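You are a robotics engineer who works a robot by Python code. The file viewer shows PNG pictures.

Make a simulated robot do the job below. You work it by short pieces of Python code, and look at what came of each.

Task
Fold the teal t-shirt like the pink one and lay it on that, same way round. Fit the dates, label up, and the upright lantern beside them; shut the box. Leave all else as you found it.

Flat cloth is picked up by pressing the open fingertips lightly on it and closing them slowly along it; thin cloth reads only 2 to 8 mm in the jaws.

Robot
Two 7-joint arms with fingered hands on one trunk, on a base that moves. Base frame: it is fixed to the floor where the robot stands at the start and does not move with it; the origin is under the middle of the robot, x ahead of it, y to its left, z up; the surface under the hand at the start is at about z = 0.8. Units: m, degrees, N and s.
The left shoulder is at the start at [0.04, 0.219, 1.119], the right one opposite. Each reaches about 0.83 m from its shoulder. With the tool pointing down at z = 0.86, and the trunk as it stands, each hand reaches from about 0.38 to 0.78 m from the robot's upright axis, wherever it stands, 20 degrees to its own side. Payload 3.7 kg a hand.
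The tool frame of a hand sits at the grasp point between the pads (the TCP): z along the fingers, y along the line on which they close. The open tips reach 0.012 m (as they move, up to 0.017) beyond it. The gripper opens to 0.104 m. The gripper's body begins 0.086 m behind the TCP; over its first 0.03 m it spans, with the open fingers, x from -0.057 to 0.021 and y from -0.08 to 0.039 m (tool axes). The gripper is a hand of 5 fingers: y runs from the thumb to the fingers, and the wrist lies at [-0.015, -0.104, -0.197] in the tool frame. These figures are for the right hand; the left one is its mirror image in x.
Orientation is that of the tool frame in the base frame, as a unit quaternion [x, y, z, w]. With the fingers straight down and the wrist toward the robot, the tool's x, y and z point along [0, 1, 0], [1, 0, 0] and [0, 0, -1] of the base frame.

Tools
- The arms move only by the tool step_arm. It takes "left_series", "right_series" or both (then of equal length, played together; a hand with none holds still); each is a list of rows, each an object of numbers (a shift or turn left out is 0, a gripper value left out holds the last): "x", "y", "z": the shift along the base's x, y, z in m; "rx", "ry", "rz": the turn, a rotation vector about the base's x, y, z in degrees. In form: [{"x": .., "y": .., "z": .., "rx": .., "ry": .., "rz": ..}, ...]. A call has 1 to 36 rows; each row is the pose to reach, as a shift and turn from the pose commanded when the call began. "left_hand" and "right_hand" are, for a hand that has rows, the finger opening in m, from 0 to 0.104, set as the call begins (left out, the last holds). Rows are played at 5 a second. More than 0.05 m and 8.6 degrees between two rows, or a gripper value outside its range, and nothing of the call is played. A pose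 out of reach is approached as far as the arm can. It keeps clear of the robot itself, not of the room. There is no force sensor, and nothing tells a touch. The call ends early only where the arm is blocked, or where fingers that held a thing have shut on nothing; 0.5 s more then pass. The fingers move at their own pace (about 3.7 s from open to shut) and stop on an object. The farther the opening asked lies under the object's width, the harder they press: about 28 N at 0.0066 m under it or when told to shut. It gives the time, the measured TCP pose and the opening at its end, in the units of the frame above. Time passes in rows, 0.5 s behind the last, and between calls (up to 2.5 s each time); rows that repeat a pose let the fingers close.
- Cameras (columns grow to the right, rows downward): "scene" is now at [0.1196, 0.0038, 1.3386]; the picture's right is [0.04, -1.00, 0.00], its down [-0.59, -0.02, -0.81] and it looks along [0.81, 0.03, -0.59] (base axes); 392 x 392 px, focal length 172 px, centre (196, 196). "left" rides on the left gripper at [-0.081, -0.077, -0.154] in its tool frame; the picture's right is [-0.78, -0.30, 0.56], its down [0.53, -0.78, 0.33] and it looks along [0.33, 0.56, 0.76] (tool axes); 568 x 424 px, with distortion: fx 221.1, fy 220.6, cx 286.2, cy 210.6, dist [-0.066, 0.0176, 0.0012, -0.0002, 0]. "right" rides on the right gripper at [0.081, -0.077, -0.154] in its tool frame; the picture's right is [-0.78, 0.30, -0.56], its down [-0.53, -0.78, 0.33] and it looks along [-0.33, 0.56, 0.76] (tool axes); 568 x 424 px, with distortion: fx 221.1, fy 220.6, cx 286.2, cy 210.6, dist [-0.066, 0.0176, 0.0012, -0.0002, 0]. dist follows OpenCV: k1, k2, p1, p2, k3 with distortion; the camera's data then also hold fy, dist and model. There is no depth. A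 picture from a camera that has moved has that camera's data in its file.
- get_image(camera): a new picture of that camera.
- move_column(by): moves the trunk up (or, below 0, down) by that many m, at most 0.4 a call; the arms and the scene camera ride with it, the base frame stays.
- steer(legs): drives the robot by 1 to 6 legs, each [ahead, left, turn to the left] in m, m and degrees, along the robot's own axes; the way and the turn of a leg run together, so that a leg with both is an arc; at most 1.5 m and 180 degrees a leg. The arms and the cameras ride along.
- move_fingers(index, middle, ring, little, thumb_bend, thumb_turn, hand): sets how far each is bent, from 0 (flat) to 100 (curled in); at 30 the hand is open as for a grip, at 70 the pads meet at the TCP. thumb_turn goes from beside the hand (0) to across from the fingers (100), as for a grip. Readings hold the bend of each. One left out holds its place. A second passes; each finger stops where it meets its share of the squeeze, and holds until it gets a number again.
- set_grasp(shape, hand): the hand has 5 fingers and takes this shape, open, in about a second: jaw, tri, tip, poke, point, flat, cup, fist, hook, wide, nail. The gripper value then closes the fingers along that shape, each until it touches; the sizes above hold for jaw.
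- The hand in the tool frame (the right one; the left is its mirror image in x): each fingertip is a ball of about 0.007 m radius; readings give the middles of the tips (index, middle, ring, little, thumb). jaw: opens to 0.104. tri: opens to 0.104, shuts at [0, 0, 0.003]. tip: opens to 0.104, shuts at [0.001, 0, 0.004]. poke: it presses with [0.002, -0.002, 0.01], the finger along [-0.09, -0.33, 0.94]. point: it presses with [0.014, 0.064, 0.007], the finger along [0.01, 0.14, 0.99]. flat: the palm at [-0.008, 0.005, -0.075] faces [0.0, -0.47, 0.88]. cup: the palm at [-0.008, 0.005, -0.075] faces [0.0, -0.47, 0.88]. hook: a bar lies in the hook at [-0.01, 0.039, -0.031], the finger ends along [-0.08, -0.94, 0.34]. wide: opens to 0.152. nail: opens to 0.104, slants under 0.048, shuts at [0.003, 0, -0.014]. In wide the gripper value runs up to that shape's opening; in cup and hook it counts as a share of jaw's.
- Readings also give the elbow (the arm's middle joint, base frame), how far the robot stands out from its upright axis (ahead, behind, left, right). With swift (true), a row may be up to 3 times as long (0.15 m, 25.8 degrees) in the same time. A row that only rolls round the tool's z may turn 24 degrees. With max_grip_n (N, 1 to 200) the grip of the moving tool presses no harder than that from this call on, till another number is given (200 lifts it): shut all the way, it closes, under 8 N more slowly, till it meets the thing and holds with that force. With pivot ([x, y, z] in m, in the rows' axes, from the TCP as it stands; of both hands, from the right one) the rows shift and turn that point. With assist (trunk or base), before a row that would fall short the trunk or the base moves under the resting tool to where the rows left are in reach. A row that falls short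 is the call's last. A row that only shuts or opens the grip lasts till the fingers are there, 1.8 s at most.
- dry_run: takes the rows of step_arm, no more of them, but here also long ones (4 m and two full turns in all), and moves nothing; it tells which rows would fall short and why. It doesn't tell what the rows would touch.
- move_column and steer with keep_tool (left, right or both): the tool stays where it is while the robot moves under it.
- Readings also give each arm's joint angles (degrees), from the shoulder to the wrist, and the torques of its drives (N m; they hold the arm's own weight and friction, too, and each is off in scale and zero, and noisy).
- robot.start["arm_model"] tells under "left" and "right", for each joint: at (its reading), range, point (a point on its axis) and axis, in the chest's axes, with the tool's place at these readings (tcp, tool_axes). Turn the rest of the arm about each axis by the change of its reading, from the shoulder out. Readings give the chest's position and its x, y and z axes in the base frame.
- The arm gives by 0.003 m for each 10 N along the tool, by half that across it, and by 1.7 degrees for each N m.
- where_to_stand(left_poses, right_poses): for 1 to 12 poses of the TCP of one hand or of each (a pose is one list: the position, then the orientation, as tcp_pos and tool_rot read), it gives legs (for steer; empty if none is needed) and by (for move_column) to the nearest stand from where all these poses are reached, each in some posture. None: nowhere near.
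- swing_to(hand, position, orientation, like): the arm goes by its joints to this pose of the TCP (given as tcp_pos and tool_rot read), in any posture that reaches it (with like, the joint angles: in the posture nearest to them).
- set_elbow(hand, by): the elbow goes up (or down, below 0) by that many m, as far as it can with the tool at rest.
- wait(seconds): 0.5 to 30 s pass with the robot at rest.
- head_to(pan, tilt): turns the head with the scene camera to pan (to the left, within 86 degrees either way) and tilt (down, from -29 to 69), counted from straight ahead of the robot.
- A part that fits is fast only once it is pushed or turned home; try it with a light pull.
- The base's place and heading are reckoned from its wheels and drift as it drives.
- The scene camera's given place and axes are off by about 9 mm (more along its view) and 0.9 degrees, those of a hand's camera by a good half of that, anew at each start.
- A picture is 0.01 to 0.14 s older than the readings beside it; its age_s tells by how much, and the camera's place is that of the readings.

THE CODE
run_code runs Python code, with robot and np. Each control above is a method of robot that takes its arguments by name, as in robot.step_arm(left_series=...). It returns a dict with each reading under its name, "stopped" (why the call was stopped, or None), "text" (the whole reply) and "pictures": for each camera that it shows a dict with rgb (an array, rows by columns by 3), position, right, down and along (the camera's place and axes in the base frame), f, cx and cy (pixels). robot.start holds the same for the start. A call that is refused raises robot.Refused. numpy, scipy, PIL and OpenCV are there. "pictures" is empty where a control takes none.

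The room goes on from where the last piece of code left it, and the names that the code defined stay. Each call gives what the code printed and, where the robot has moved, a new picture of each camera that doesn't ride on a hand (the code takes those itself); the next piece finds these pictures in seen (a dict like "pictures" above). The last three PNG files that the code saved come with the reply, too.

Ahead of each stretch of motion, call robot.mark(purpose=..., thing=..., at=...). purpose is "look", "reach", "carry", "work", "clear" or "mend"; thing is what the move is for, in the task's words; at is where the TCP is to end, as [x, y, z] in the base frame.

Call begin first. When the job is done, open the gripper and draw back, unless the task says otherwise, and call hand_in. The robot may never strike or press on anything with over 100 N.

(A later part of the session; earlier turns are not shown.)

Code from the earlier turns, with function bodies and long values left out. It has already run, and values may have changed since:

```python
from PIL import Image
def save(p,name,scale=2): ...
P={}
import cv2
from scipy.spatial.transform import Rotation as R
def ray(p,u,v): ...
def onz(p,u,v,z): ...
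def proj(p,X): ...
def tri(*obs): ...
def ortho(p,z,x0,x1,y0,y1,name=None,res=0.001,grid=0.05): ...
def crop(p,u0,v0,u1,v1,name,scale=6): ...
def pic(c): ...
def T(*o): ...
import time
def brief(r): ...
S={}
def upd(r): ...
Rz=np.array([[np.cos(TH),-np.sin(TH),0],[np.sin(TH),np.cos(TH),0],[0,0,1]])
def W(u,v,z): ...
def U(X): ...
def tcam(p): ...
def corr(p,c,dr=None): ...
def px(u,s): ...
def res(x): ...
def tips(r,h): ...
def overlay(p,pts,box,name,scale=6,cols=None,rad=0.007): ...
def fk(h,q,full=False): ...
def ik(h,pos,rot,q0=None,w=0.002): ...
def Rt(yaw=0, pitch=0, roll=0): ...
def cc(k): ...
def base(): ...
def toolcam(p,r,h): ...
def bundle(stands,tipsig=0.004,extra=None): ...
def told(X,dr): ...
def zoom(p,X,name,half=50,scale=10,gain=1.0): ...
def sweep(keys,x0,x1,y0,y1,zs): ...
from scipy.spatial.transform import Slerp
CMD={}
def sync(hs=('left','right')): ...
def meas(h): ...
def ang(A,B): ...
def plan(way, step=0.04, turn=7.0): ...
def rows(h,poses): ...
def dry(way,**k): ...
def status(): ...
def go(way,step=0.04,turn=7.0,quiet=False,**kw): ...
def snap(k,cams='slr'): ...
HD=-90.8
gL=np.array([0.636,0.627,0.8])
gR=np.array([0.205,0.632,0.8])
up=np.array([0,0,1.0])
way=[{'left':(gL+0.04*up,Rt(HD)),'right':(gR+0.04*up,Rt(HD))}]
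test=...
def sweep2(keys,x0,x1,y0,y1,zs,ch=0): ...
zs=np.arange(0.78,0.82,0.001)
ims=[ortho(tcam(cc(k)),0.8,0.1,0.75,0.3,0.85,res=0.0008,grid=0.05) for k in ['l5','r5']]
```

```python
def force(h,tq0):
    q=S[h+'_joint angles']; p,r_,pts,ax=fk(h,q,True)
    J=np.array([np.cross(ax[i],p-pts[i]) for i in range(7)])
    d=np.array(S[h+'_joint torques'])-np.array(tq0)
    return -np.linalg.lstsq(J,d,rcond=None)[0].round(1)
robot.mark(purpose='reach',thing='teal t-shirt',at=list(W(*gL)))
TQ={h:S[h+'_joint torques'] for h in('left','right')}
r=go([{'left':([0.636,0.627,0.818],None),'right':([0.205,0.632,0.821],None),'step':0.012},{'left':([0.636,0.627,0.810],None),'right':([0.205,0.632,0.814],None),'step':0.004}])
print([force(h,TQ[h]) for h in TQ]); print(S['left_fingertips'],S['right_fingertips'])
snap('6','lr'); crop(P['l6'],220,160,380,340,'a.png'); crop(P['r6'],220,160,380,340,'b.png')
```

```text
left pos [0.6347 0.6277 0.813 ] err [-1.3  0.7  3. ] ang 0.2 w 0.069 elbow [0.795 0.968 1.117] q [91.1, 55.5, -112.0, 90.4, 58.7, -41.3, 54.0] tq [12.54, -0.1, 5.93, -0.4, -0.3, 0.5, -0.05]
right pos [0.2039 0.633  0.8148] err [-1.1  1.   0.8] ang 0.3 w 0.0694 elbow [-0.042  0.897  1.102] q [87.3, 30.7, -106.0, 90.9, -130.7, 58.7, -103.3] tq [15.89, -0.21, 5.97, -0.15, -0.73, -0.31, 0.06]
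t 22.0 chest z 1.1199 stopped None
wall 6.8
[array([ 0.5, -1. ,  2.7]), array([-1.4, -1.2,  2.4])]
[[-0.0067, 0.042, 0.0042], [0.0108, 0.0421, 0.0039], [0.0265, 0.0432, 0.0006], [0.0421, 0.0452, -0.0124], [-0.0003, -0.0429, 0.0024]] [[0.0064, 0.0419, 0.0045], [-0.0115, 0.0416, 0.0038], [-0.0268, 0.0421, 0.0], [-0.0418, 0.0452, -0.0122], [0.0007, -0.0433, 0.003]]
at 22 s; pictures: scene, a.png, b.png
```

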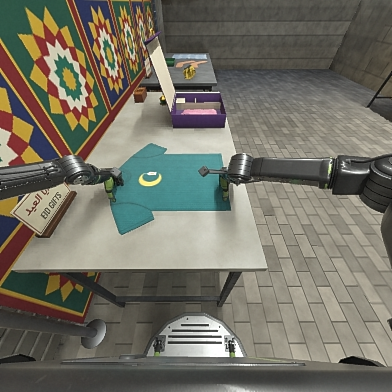

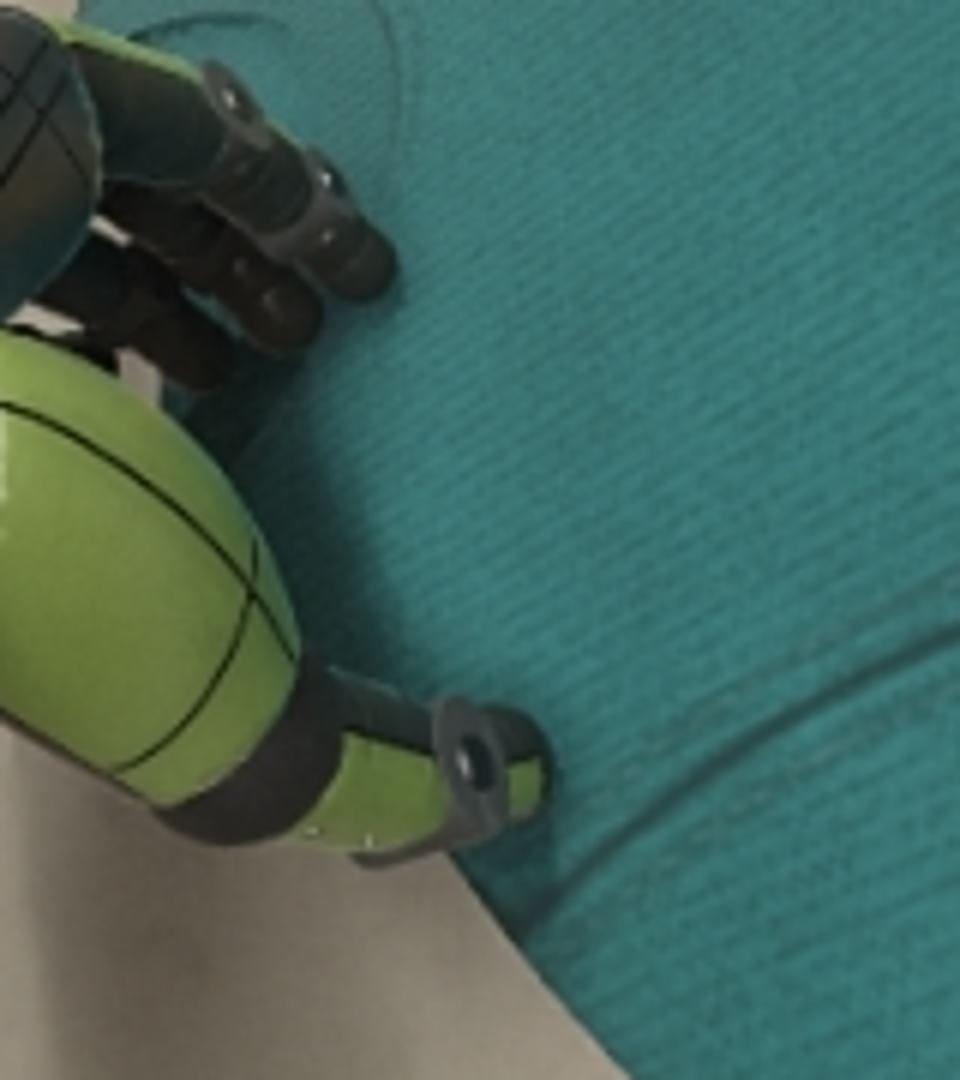

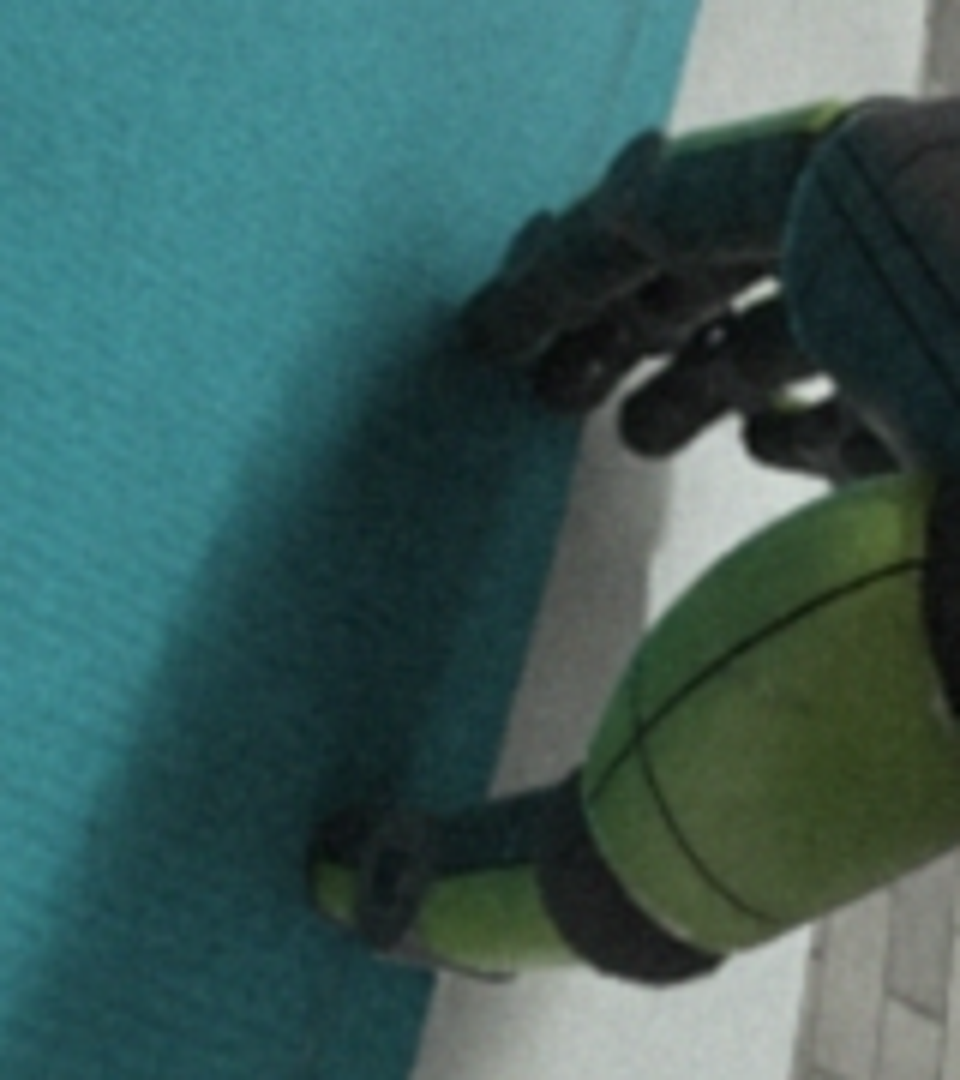

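```python
r=go([{'left':([0.636,0.627,0.8088],None),'right':([0.205,0.632,0.8105],None),'n':2}])
print([force(h,TQ[h]) for h in TQ]); print(S['left_fingertips'],S['right_fingertips'])
```

```text
left pos [0.6345 0.6274 0.8127] err [-1.5  0.4  3.9] ang 0.3 w 0.0688 elbow [0.795 0.968 1.116] q [91.0, 55.3, -112.0, 90.3, 58.4, -41.3, 54.2] tq [11.83, -1.22, 5.45, -0.48, -0.09, 0.44, -0.09]
right pos [0.204  0.6326 0.8132] err [-1.   0.6  2.7] ang 0.4 w 0.0694 elbow [-0.041  0.897  1.1  ] q [87.1, 30.6, -106.1, 90.7, -131.1, 58.5, -103.1] tq [14.39, 0.09, 5.37, 0.1, -0.37, -0.21, 0.06]
t 22.8 chest z 1.1198 stopped None
wall 10.7
[array([-2.1,  0.2,  5.8]), array([-0.2, -0.7,  4.1])]
[[-0.0067, 0.042, 0.0042], [0.0108, 0.0421, 0.0039], [0.0265, 0.0432, 0.0006], [0.0421, 0.0452, -0.0124], [-0.0003, -0.0429, 0.0024]] [[0.0064, 0.0419, 0.0045], [-0.0115, 0.0416, 0.0038], [-0.0268, 0.0421, 0.0], [-0.0418, 0.0452, -0.0122], [0.0007, -0.0433, 0.003]]
at 23 s; pictures: scene
```

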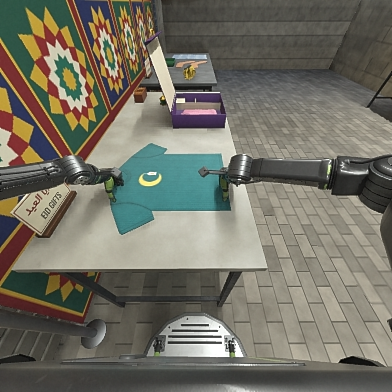

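```python
robot.mark(purpose='work',thing='teal t-shirt',at=list(W(0.636,0.627,0.81)))
r=go([{'left':CMD['left'],'right':CMD['right'],'n':12}],left_hand=0.0,right_hand=0.0)
print([force(h,TQ[h]) for h in TQ]); print(S['left_fingertips'],S['right_fingertips'],S['left_bend'],S['right_bend'])
snap('7'); save(P['l7'],'a.png'); save(P['r7'],'b.png'); crop(P['s7'],70,110,270,260,'c.png')
```

```text
left pos [0.634  0.6275 0.8135] err [-2.   0.5  4.7] ang 0.5 w 0.0 elbow [0.794 0.967 1.117] q [91.0, 55.2, -112.0, 90.1, 58.9, -41.3, 53.8] tq [11.47, -0.45, 4.92, -0.91, -0.25, 0.19, -0.13]
right pos [0.2051 0.6327 0.8138] err [0.1 0.7 3.3] ang 0.3 w 0.0 elbow [-0.041  0.897  1.101] q [87.1, 30.4, -106.0, 90.5, -130.8, 58.4, -103.3] tq [13.9, 0.46, 4.32, -0.46, -0.43, 0.09, -0.04]
t 28.6 chest z 1.1199 stopped None
wall 100.4
[array([-1.8, -1.2,  6.3]), array([-1.3,  0.1,  6. ])]
[[-0.0067, 0.0048, 0.0045], [0.0105, 0.0045, 0.0036], [0.0281, 0.0, 0.0], [0.043, 0.0018, -0.0117], [-0.0009, -0.0119, 0.0035]] [[0.0063, 0.0032, 0.0052], [-0.0119, 0.0043, 0.0043], [-0.0265, -0.0001, 0.0005], [-0.0433, 0.0019, -0.0114], [-0.0005, -0.012, 0.004]] [68.0, 71.0, 72.0, 72.0, 69.0, 100.0] [68.0, 70.0, 72.0, 72.0, 69.0, 100.0]
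at 29 s; pictures: scene, a.png, b.png, c.png
```

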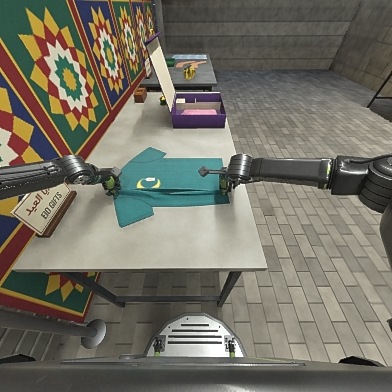

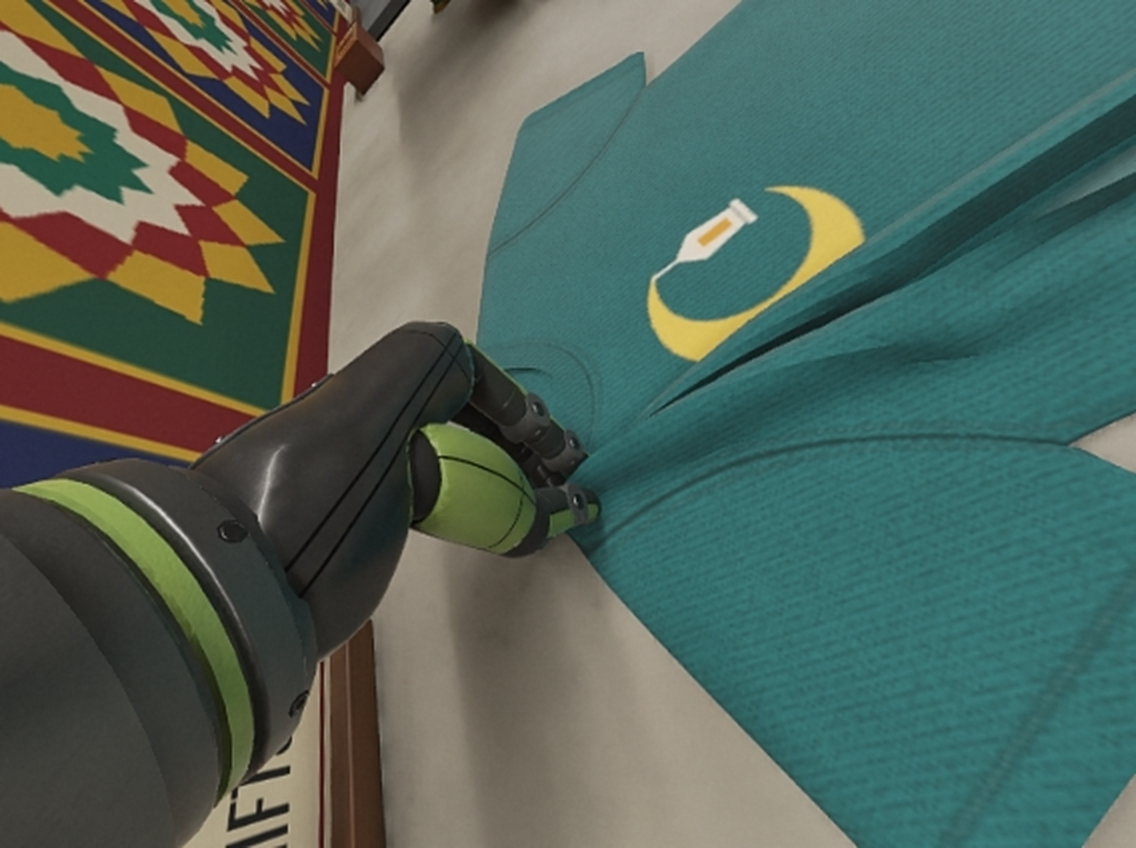

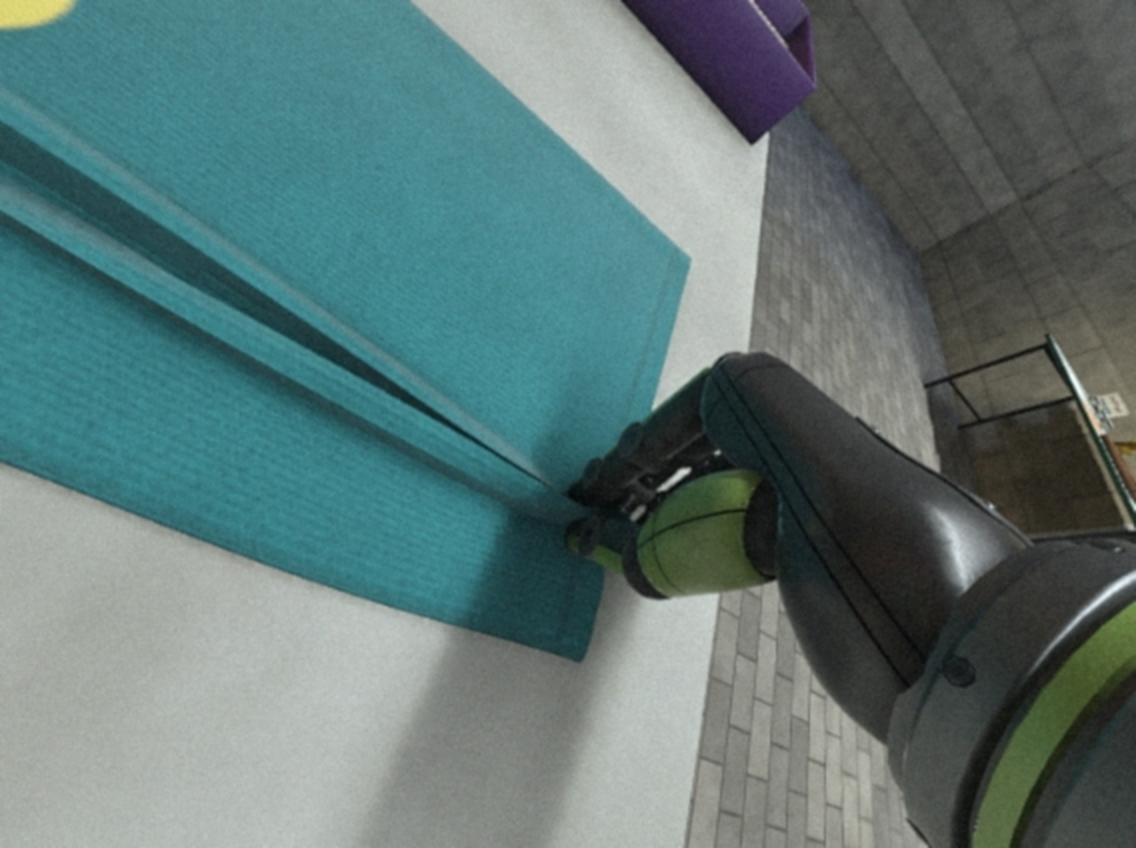

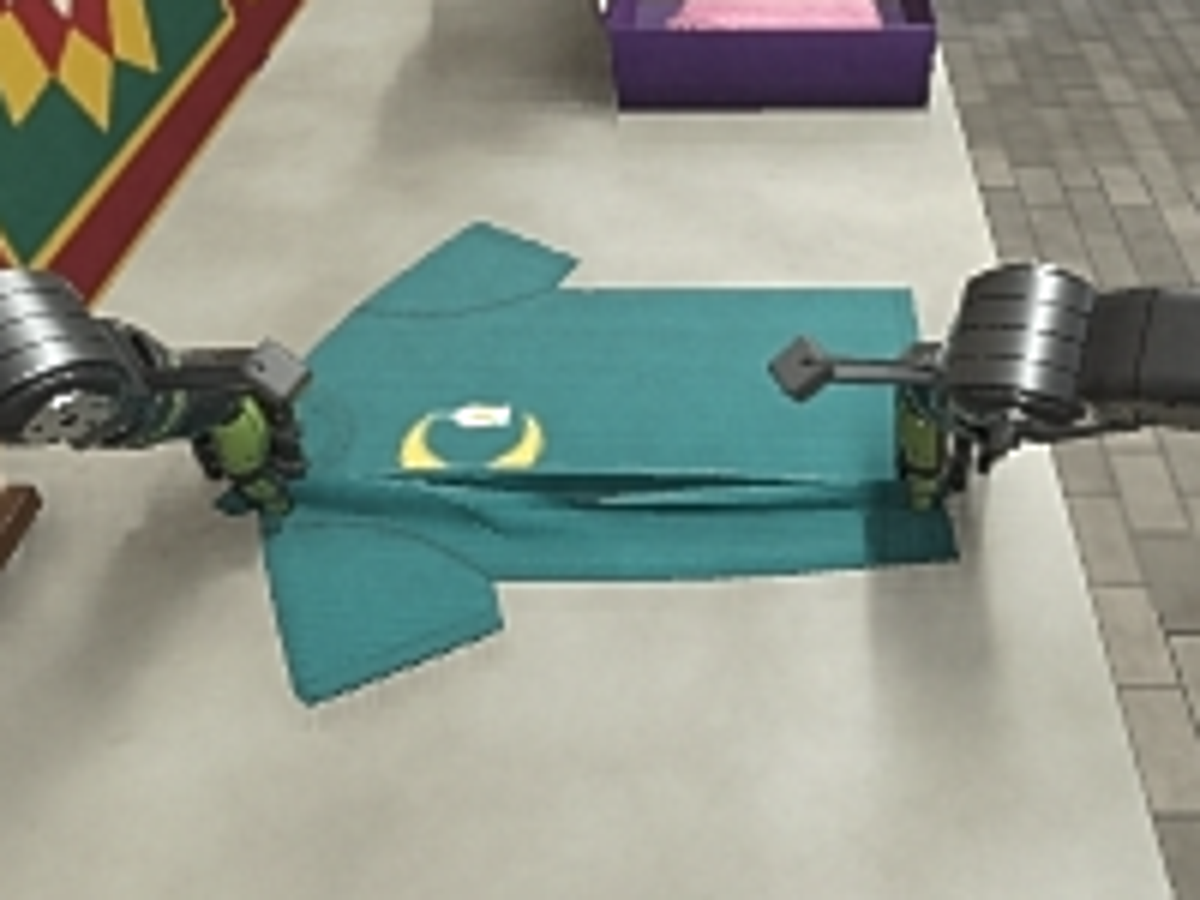

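```python
robot.mark(purpose='work',thing='teal t-shirt',at=list(W(0.637,0.63,1.18)))
r=go([{'left':([0.636,0.627,0.83],None),'right':([0.205,0.632,0.83],None),'step':0.01},
      {'left':([0.637,0.627,0.95],Rt(HD,8)),'right':([0.203,0.632,0.95],Rt(HD,8)),'step':0.02}])
print(S['left_fingertips'],S['right_fingertips'],S['left_bend'],S['right_bend'])
snap('8'); save(P['l8'],'a.png'); save(P['r8'],'b.png'); crop(P['s8'],70,90,270,260,'c.png')
```

```text
left pos [0.6365 0.6293 0.9507] err [-0.5  2.3  0.7] ang 0.2 w 0.0 elbow [0.818 1.005 1.156] q [104.8, 62.8, -106.9, 101.2, 62.4, -51.5, 50.7] tq [12.93, -2.04, 7.55, -1.46, -0.56, 0.54, -0.11]
right pos [0.2023 0.6333 0.9507] err [-0.7  1.3  0.7] ang 0.2 w 0.0 elbow [-0.064  0.914  1.165] q [100.6, 35.5, -101.4, 101.5, -126.4, 67.2, -103.9] tq [15.71, -0.01, 6.66, -1.19, -0.83, -0.05, -0.03]
t 31.8 chest z 1.1195 stopped None
wall 60.2
[[-0.0067, 0.0048, 0.0045], [0.0107, 0.0053, 0.0054], [0.0281, 0.0, 0.0], [0.043, 0.0018, -0.0117], [-0.0001, -0.0108, 0.0035]] [[0.0068, 0.0047, 0.0051], [-0.012, 0.0047, 0.0045], [-0.0265, -0.0001, 0.0005], [-0.0433, 0.0019, -0.0114], [-0.0005, -0.012, 0.004]] [68.0, 70.0, 72.0, 72.0, 69.0, 100.0] [68.0, 70.0, 72.0, 72.0, 69.0, 100.0]
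at 32 s; pictures: scene, a.png, b.png, c.png
```

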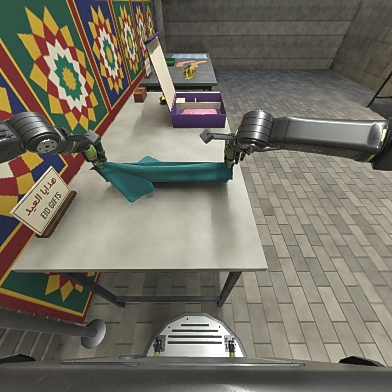

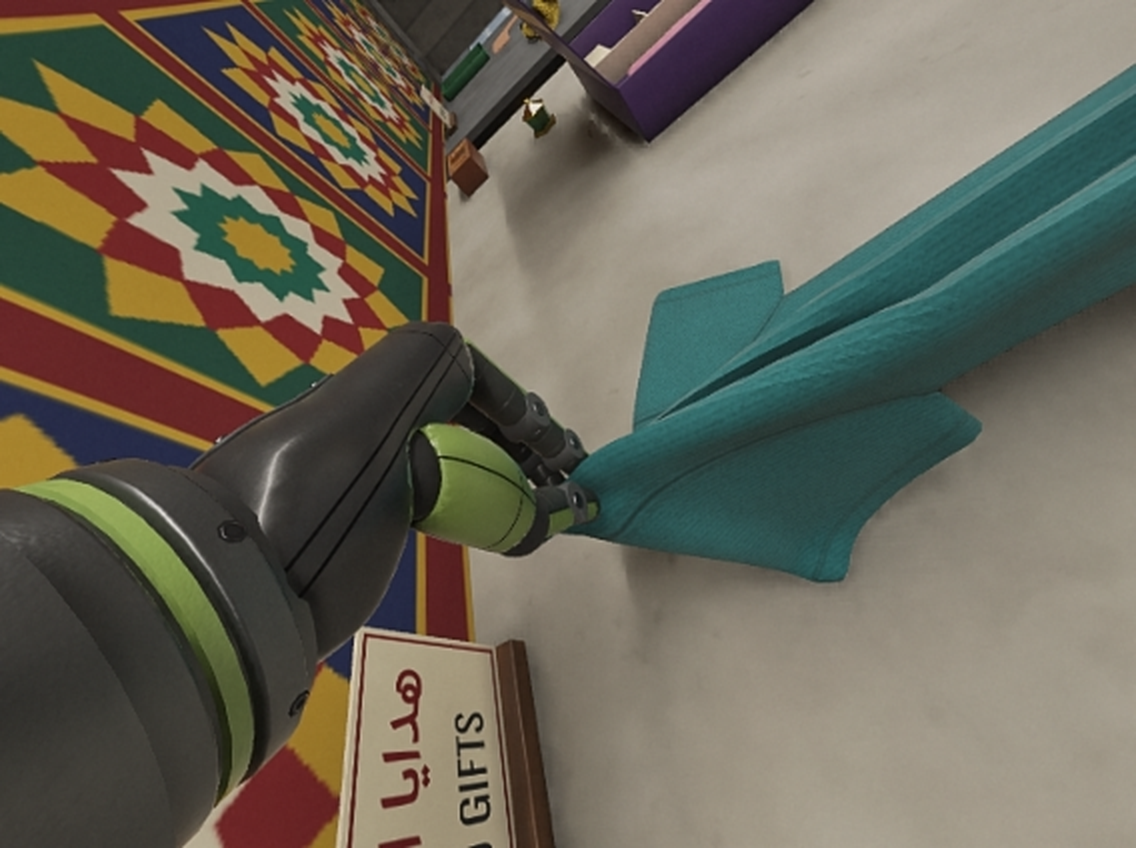

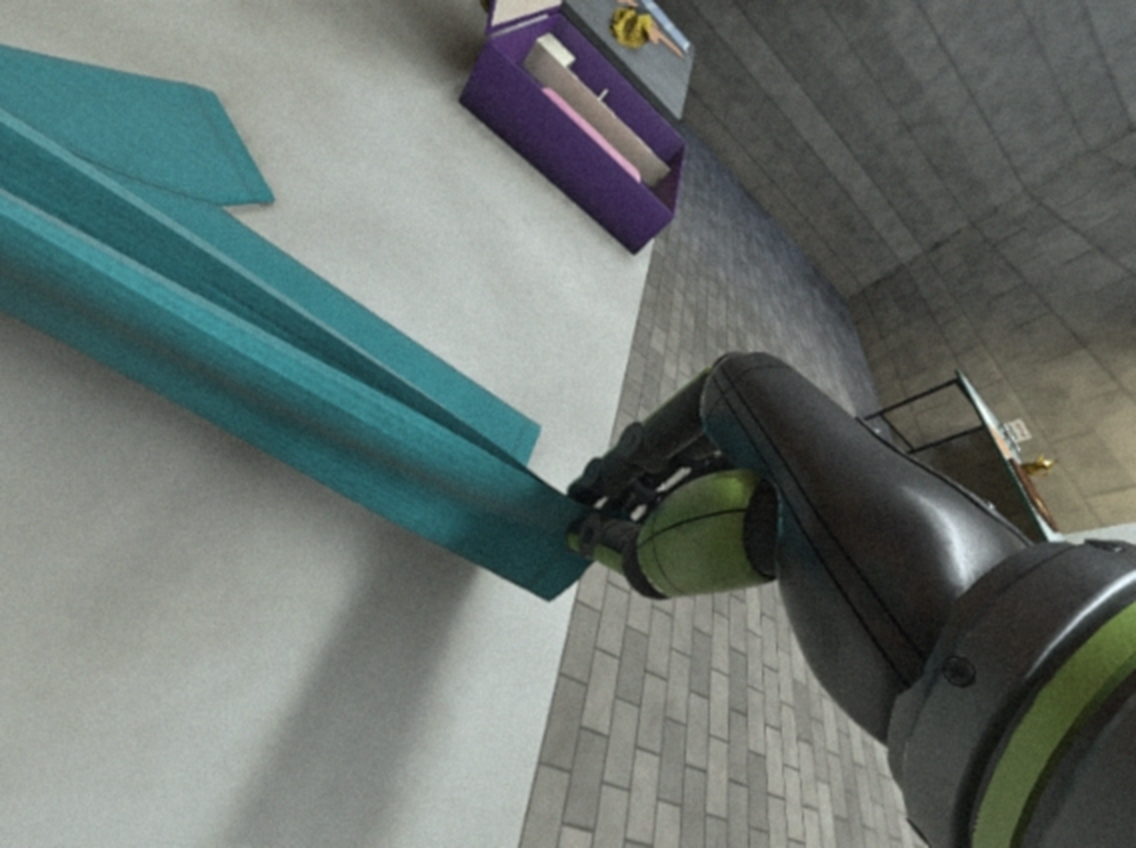

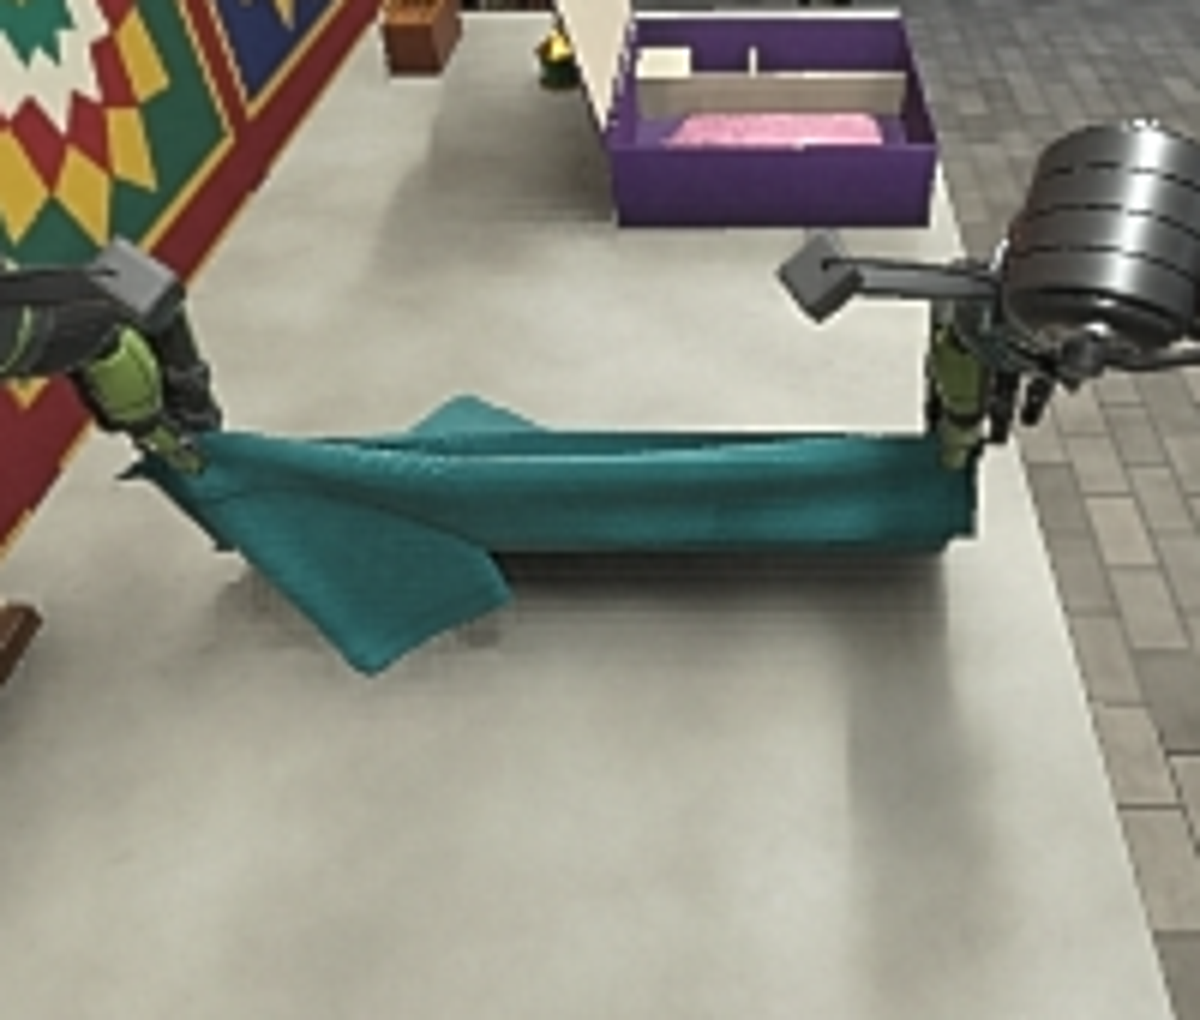

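```python
r=go([{'left':([0.637,0.645,1.19],Rt(HD,20)),'right':([0.203,0.65,1.19],Rt(HD,20)),'step':0.024}])
snap('9'); save(P['l9'],'a.png'); save(P['r9'],'b.png'); crop(P['s9'],30,40,290,260,'c.png',5)
```

```text
left pos [0.6366 0.6466 1.1908] err [-0.4  1.6  0.8] ang 0.2 w 0.0 elbow [0.813 1.026 1.219] q [126.6, 61.4, -95.6, 97.7, 76.3, -68.4, 39.6] tq [11.41, -5.06, 6.74, -1.91, -0.79, 0.92, -0.04]
right pos [0.2024 0.6513 1.1909] err [-0.6  1.3  0.9] ang 0.2 w 0.0 elbow [-0.062  0.95   1.263] q [122.0, 35.4, -90.0, 98.7, -112.4, 78.7, -114.8] tq [13.53, -0.57, 5.67, -2.74, -1.15, -0.38, 0.03]
t 34.8 chest z 1.1192 stopped None
wall 39.2
at 36 s; pictures: scene, a.png, b.png, c.png
```

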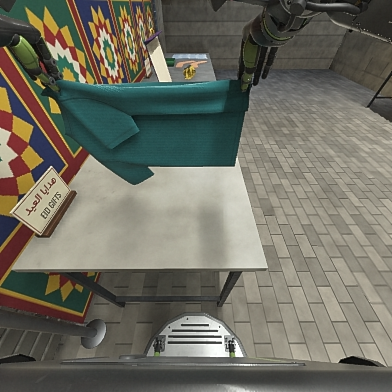

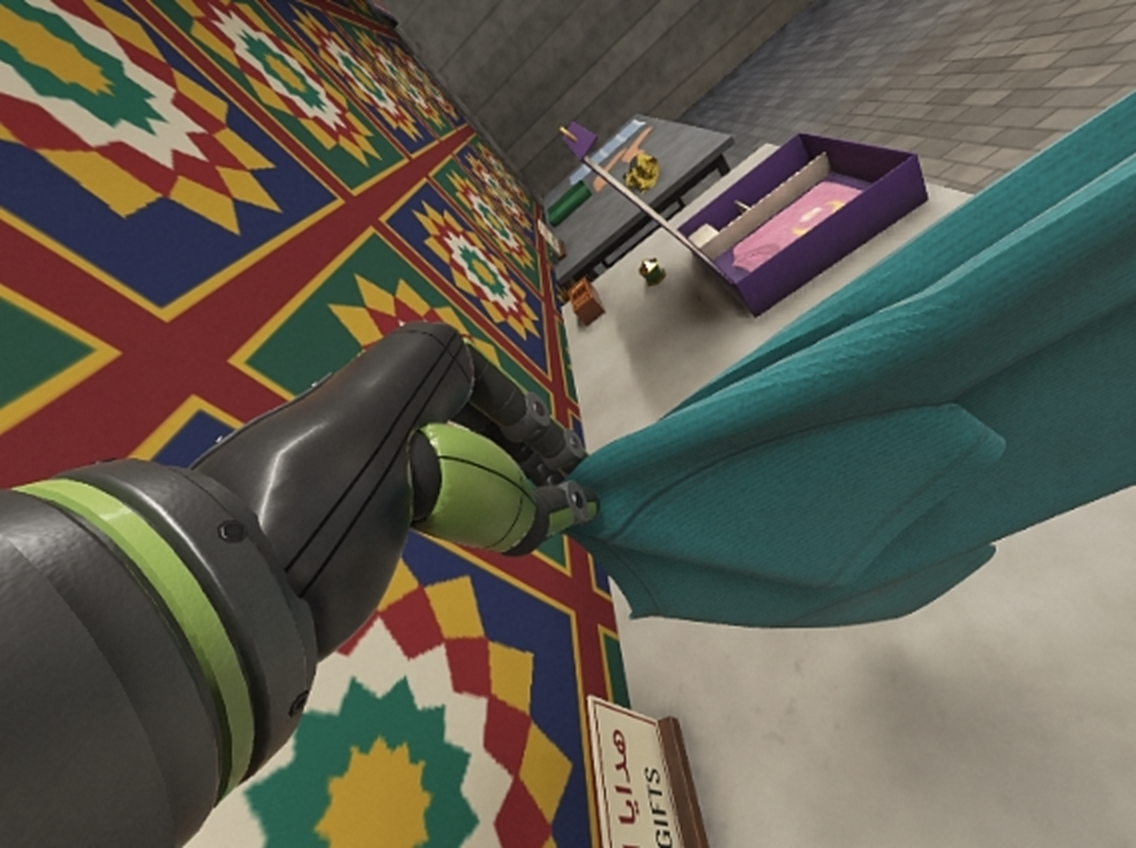

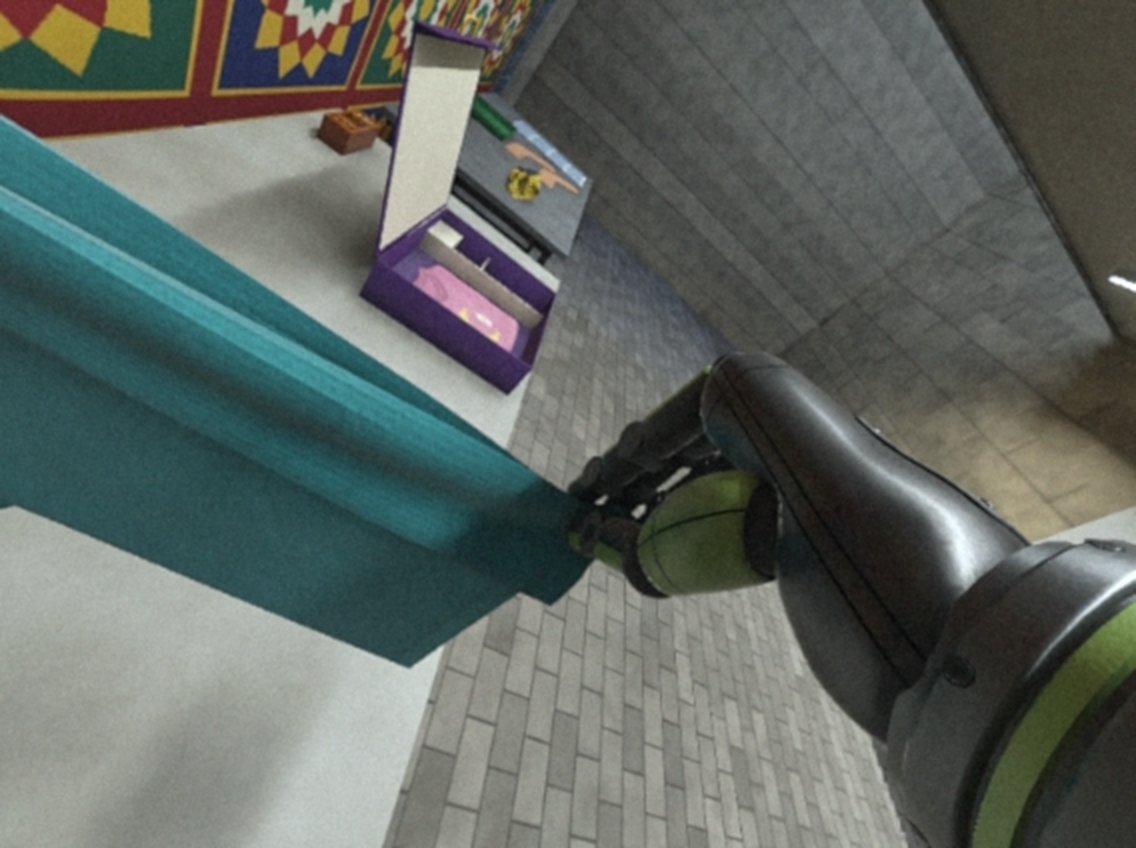

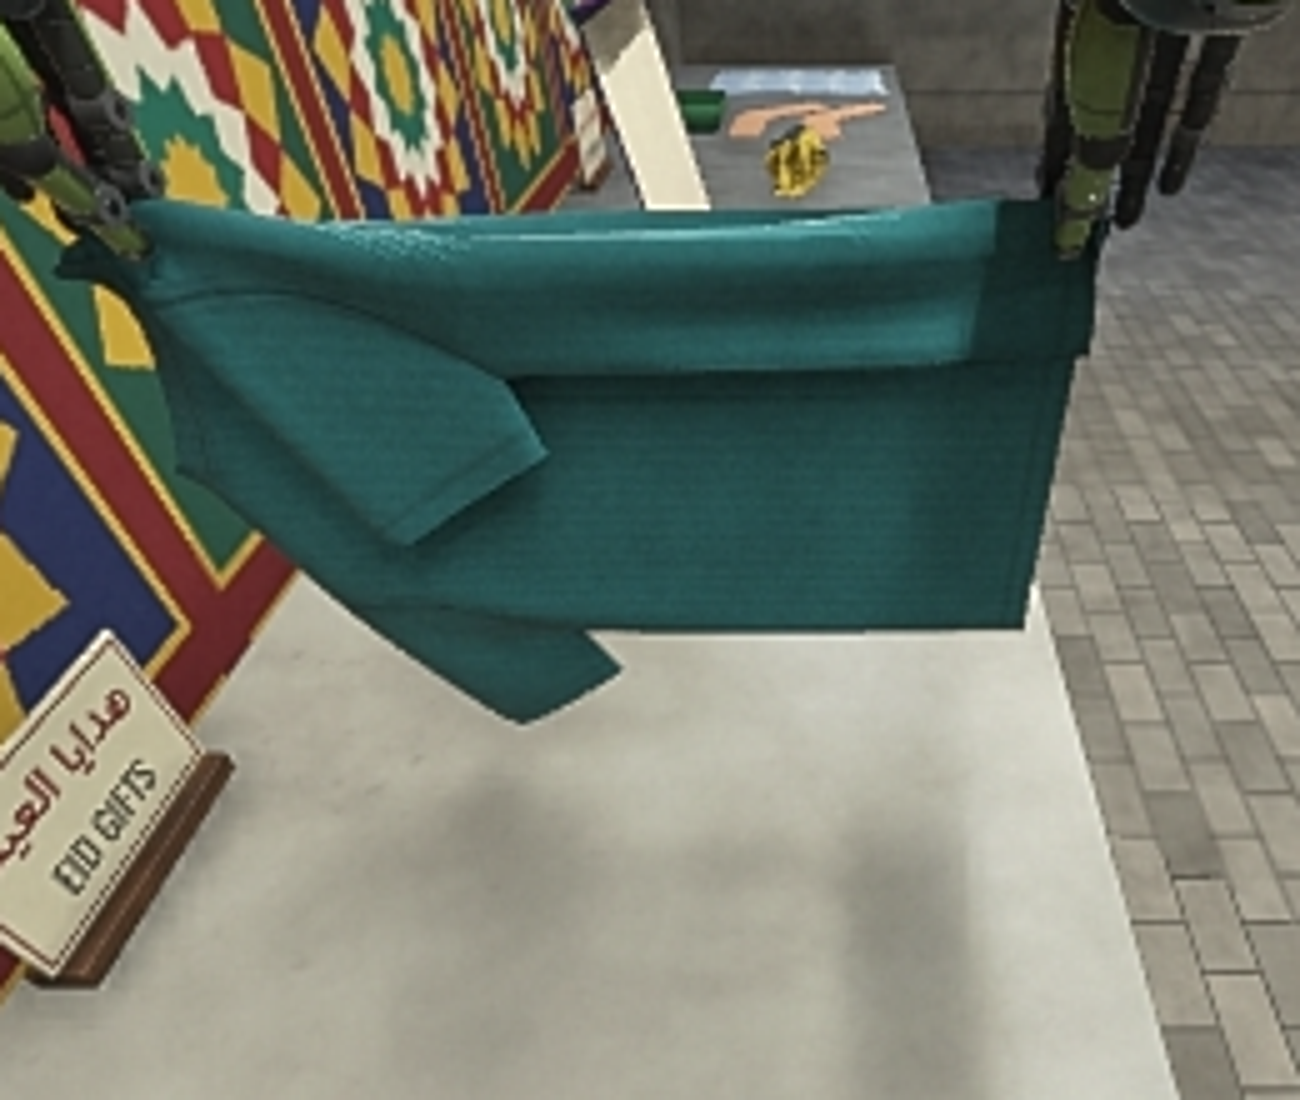

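```python
def onv(p,u,v,vv):
    o,d=ray(tcam(p),u,v); return (o+d*(vv-o[1])/d[1]).round(3)
s=cc('s9');l=cc('l9');rr=cc('r9')
def sc(a,b): return (30+(a+.5)/5-.5,40+(b+.5)/5-.5)
print('far hem corner',U(tri((s,*sc(1024,629)),(rr,410/2,666/2))[0]),onv(s,*sc(1024,629),0.645))
print('near hem corner',U(tri((s,*sc(1089,352)),(rr,551/2,603/2))[0]))
print('far sleeve tip',onv(s,*sc(524,723),0.645),'low',onv(s,*sc(622,668),0.645),U(tri((s,*sc(622,668)),(l,996/2,548/2))[0]))
print('far pit',onv(s,*sc(588,631),0.645))
print('near sleeve tip',U(tri((s,*sc(408,545)),(l,838/2,586/2))[0]),'low',U(tri((s,*sc(548,454)),(l,1005/2,443/2))[0]))
print('far collar',U(tri((s,*sc(177,468)),(l,632/2,616/2))[0]))
print('near pit',U(tri((s,*sc(505,379)),(l,957/2,404/2))[0]))
print('lantern',U(T((cc('l9'),654,279,2),(cc('l8'),541,132,2))[0]))
```

```text
far hem corner [0.18649208 0.64668888 0.9521    ] [0.187 0.645 0.95 ]
near hem corner [0.18612367 0.66145215 1.1368    ]
far sleeve tip [0.543 0.645 0.869] low [0.462 0.645 0.921] [0.46728908 0.62697362 0.9051    ]
far pit [0.478 0.645 0.953]
near sleeve tip [0.56867623 0.65543018 1.0258    ] low [0.47005378 0.65621839 1.083     ]
far collar [0.68795277 0.63810629 1.0672    ]
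near pit [0.48321969 0.65249431 1.1217    ]
lantern [ 0.56451901 -0.31641191  0.7982    ]
at 36 s; pictures: none, as the robot has not moved
```

```python
def both(v,z,pt,uL=0.637,uR=0.203,**k): return dict(left=([uL,v,z],Rt(HD,pt)),right=([uR,v+0.005,z],Rt(HD,pt)),**k)
way=[both(0.632,1.15,20,step=0.02),both(0.44,0.955,25,step=0.018)]
dry(way)
robot.mark(purpose='work',thing='teal t-shirt',at=list(W(0.637,0.44,0.955)))
r=go(way)
snap('10'); save(P['l10'],'a.png'); save(P['r10'],'b.png'); crop(P['s10'],70,80,270,240,'c.png',6)
```

```text
19 rows: every row is in reach
left fingertips at the last pose, as now bent (base frame): [[0.55, 0.533, 0.954], [0.566, 0.536, 0.954], [0.582, 0.545, 0.956], [0.596, 0.55, 0.968], [0.552, 0.549, 0.949]]
right fingertips at the last pose, as now bent (base frame): [[0.134, 0.468, 0.953], [0.114, 0.465, 0.953], [0.099, 0.469, 0.955], [0.083, 0.47, 0.967], [0.124, 0.482, 0.947]]
left pos [0.6365 0.4419 0.9566] err [-0.5  1.9  1.6] ang 0.4 w 0.0 elbow [0.727 0.906 1.132] q [93.9, 38.8, -104.3, 57.2, 60.3, -25.4, 43.9] tq [18.07, -0.47, 6.1, -1.93, -0.34, 0.86, -0.08]
right pos [0.2027 0.4465 0.9562] err [-0.3  1.5  1.2] ang 0.2 w 0.0 elbow [0.026 0.87  1.127] q [91.9, 17.8, -100.0, 57.2, -138.4, 41.9, -112.5] tq [19.24, 0.1, 5.19, -1.39, -0.75, -0.34, 0.04]
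t 40.1 chest z 1.119 stopped None
wall 93.6
at 41 s; pictures: scene, a.png, b.png, c.png
```

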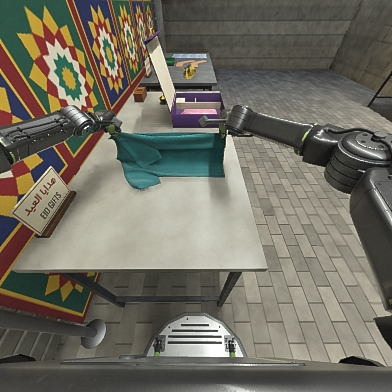

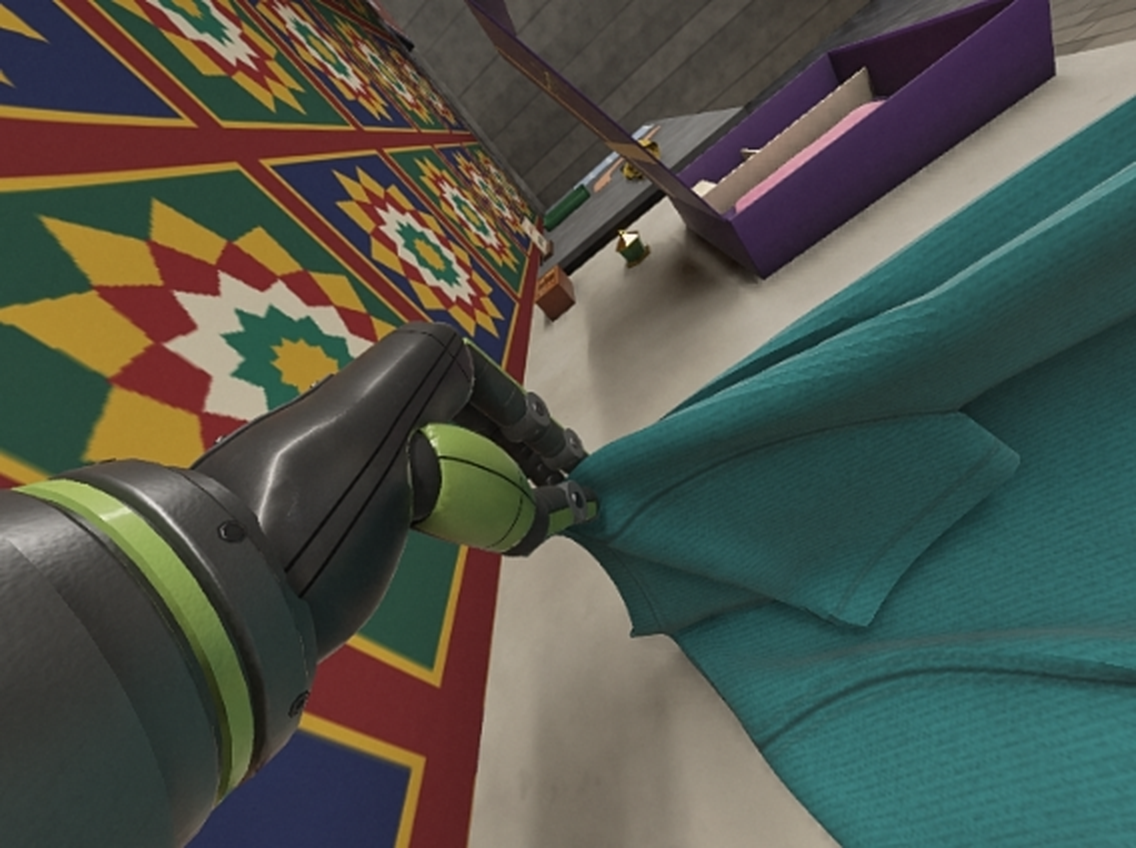

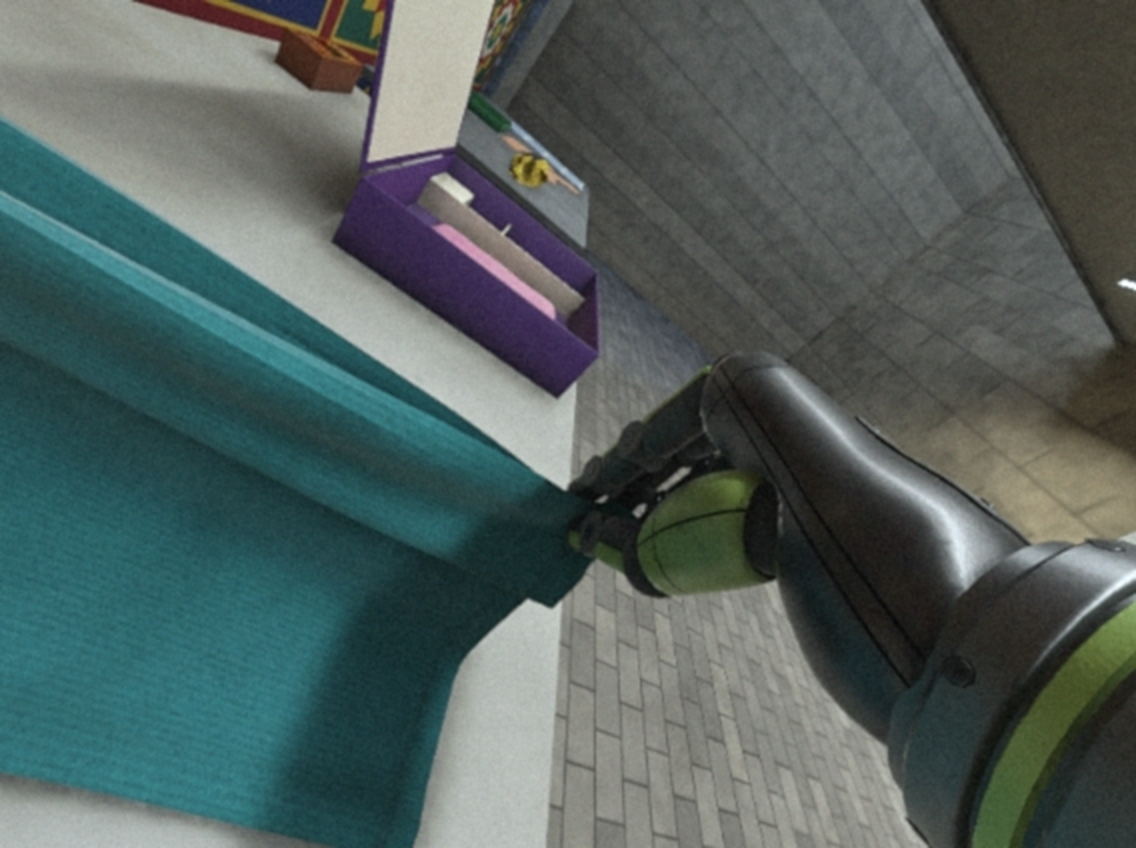

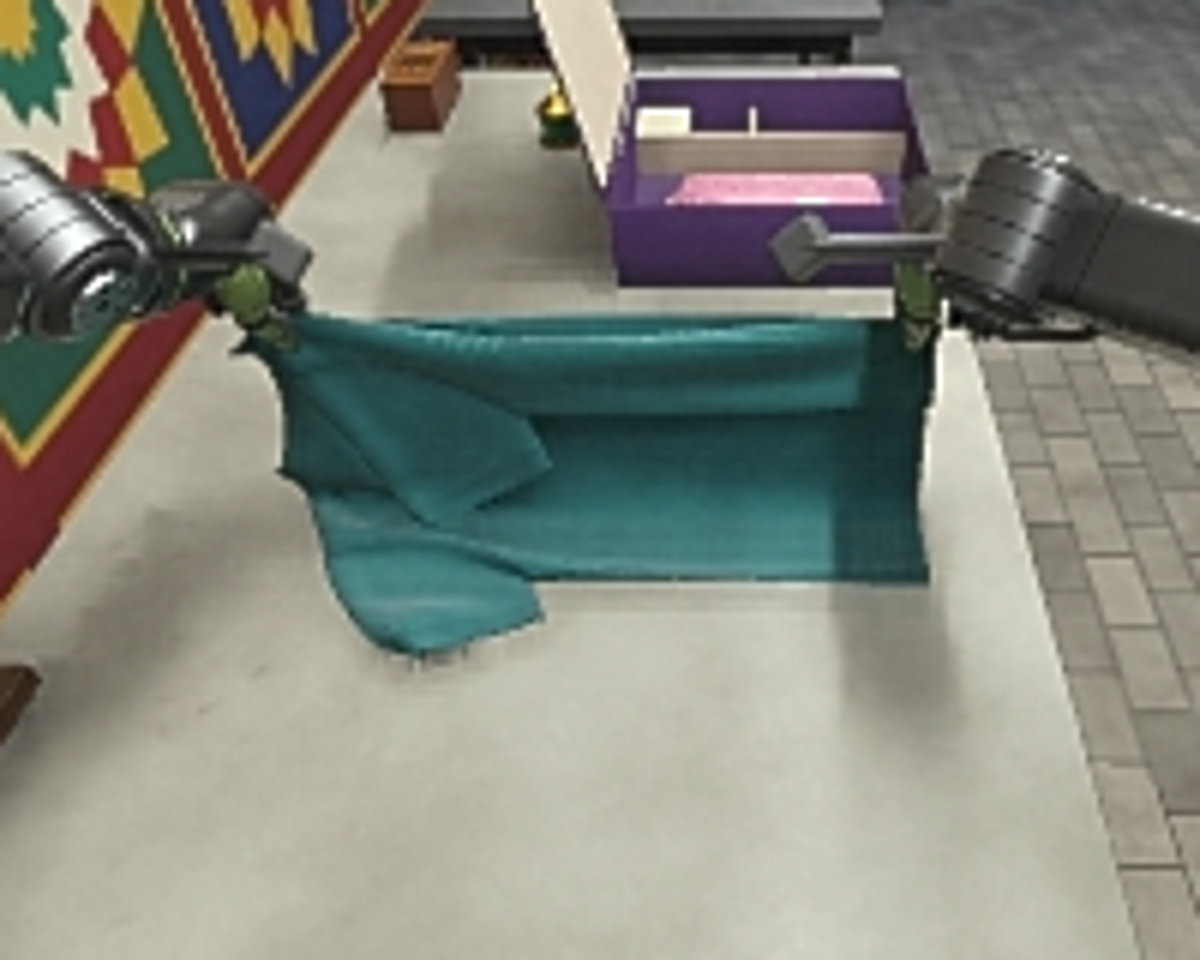

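```python
ortho(tcam(cc('s10')),0.802,0.1,0.8,0.25,0.85,'a.png',res=0.0007)
ortho(tcam(cc('r10')),0.802,0.1,0.8,0.25,0.85,'b.png',res=0.0007)
```

```text
at 41 s; pictures: a.png, b.png
```

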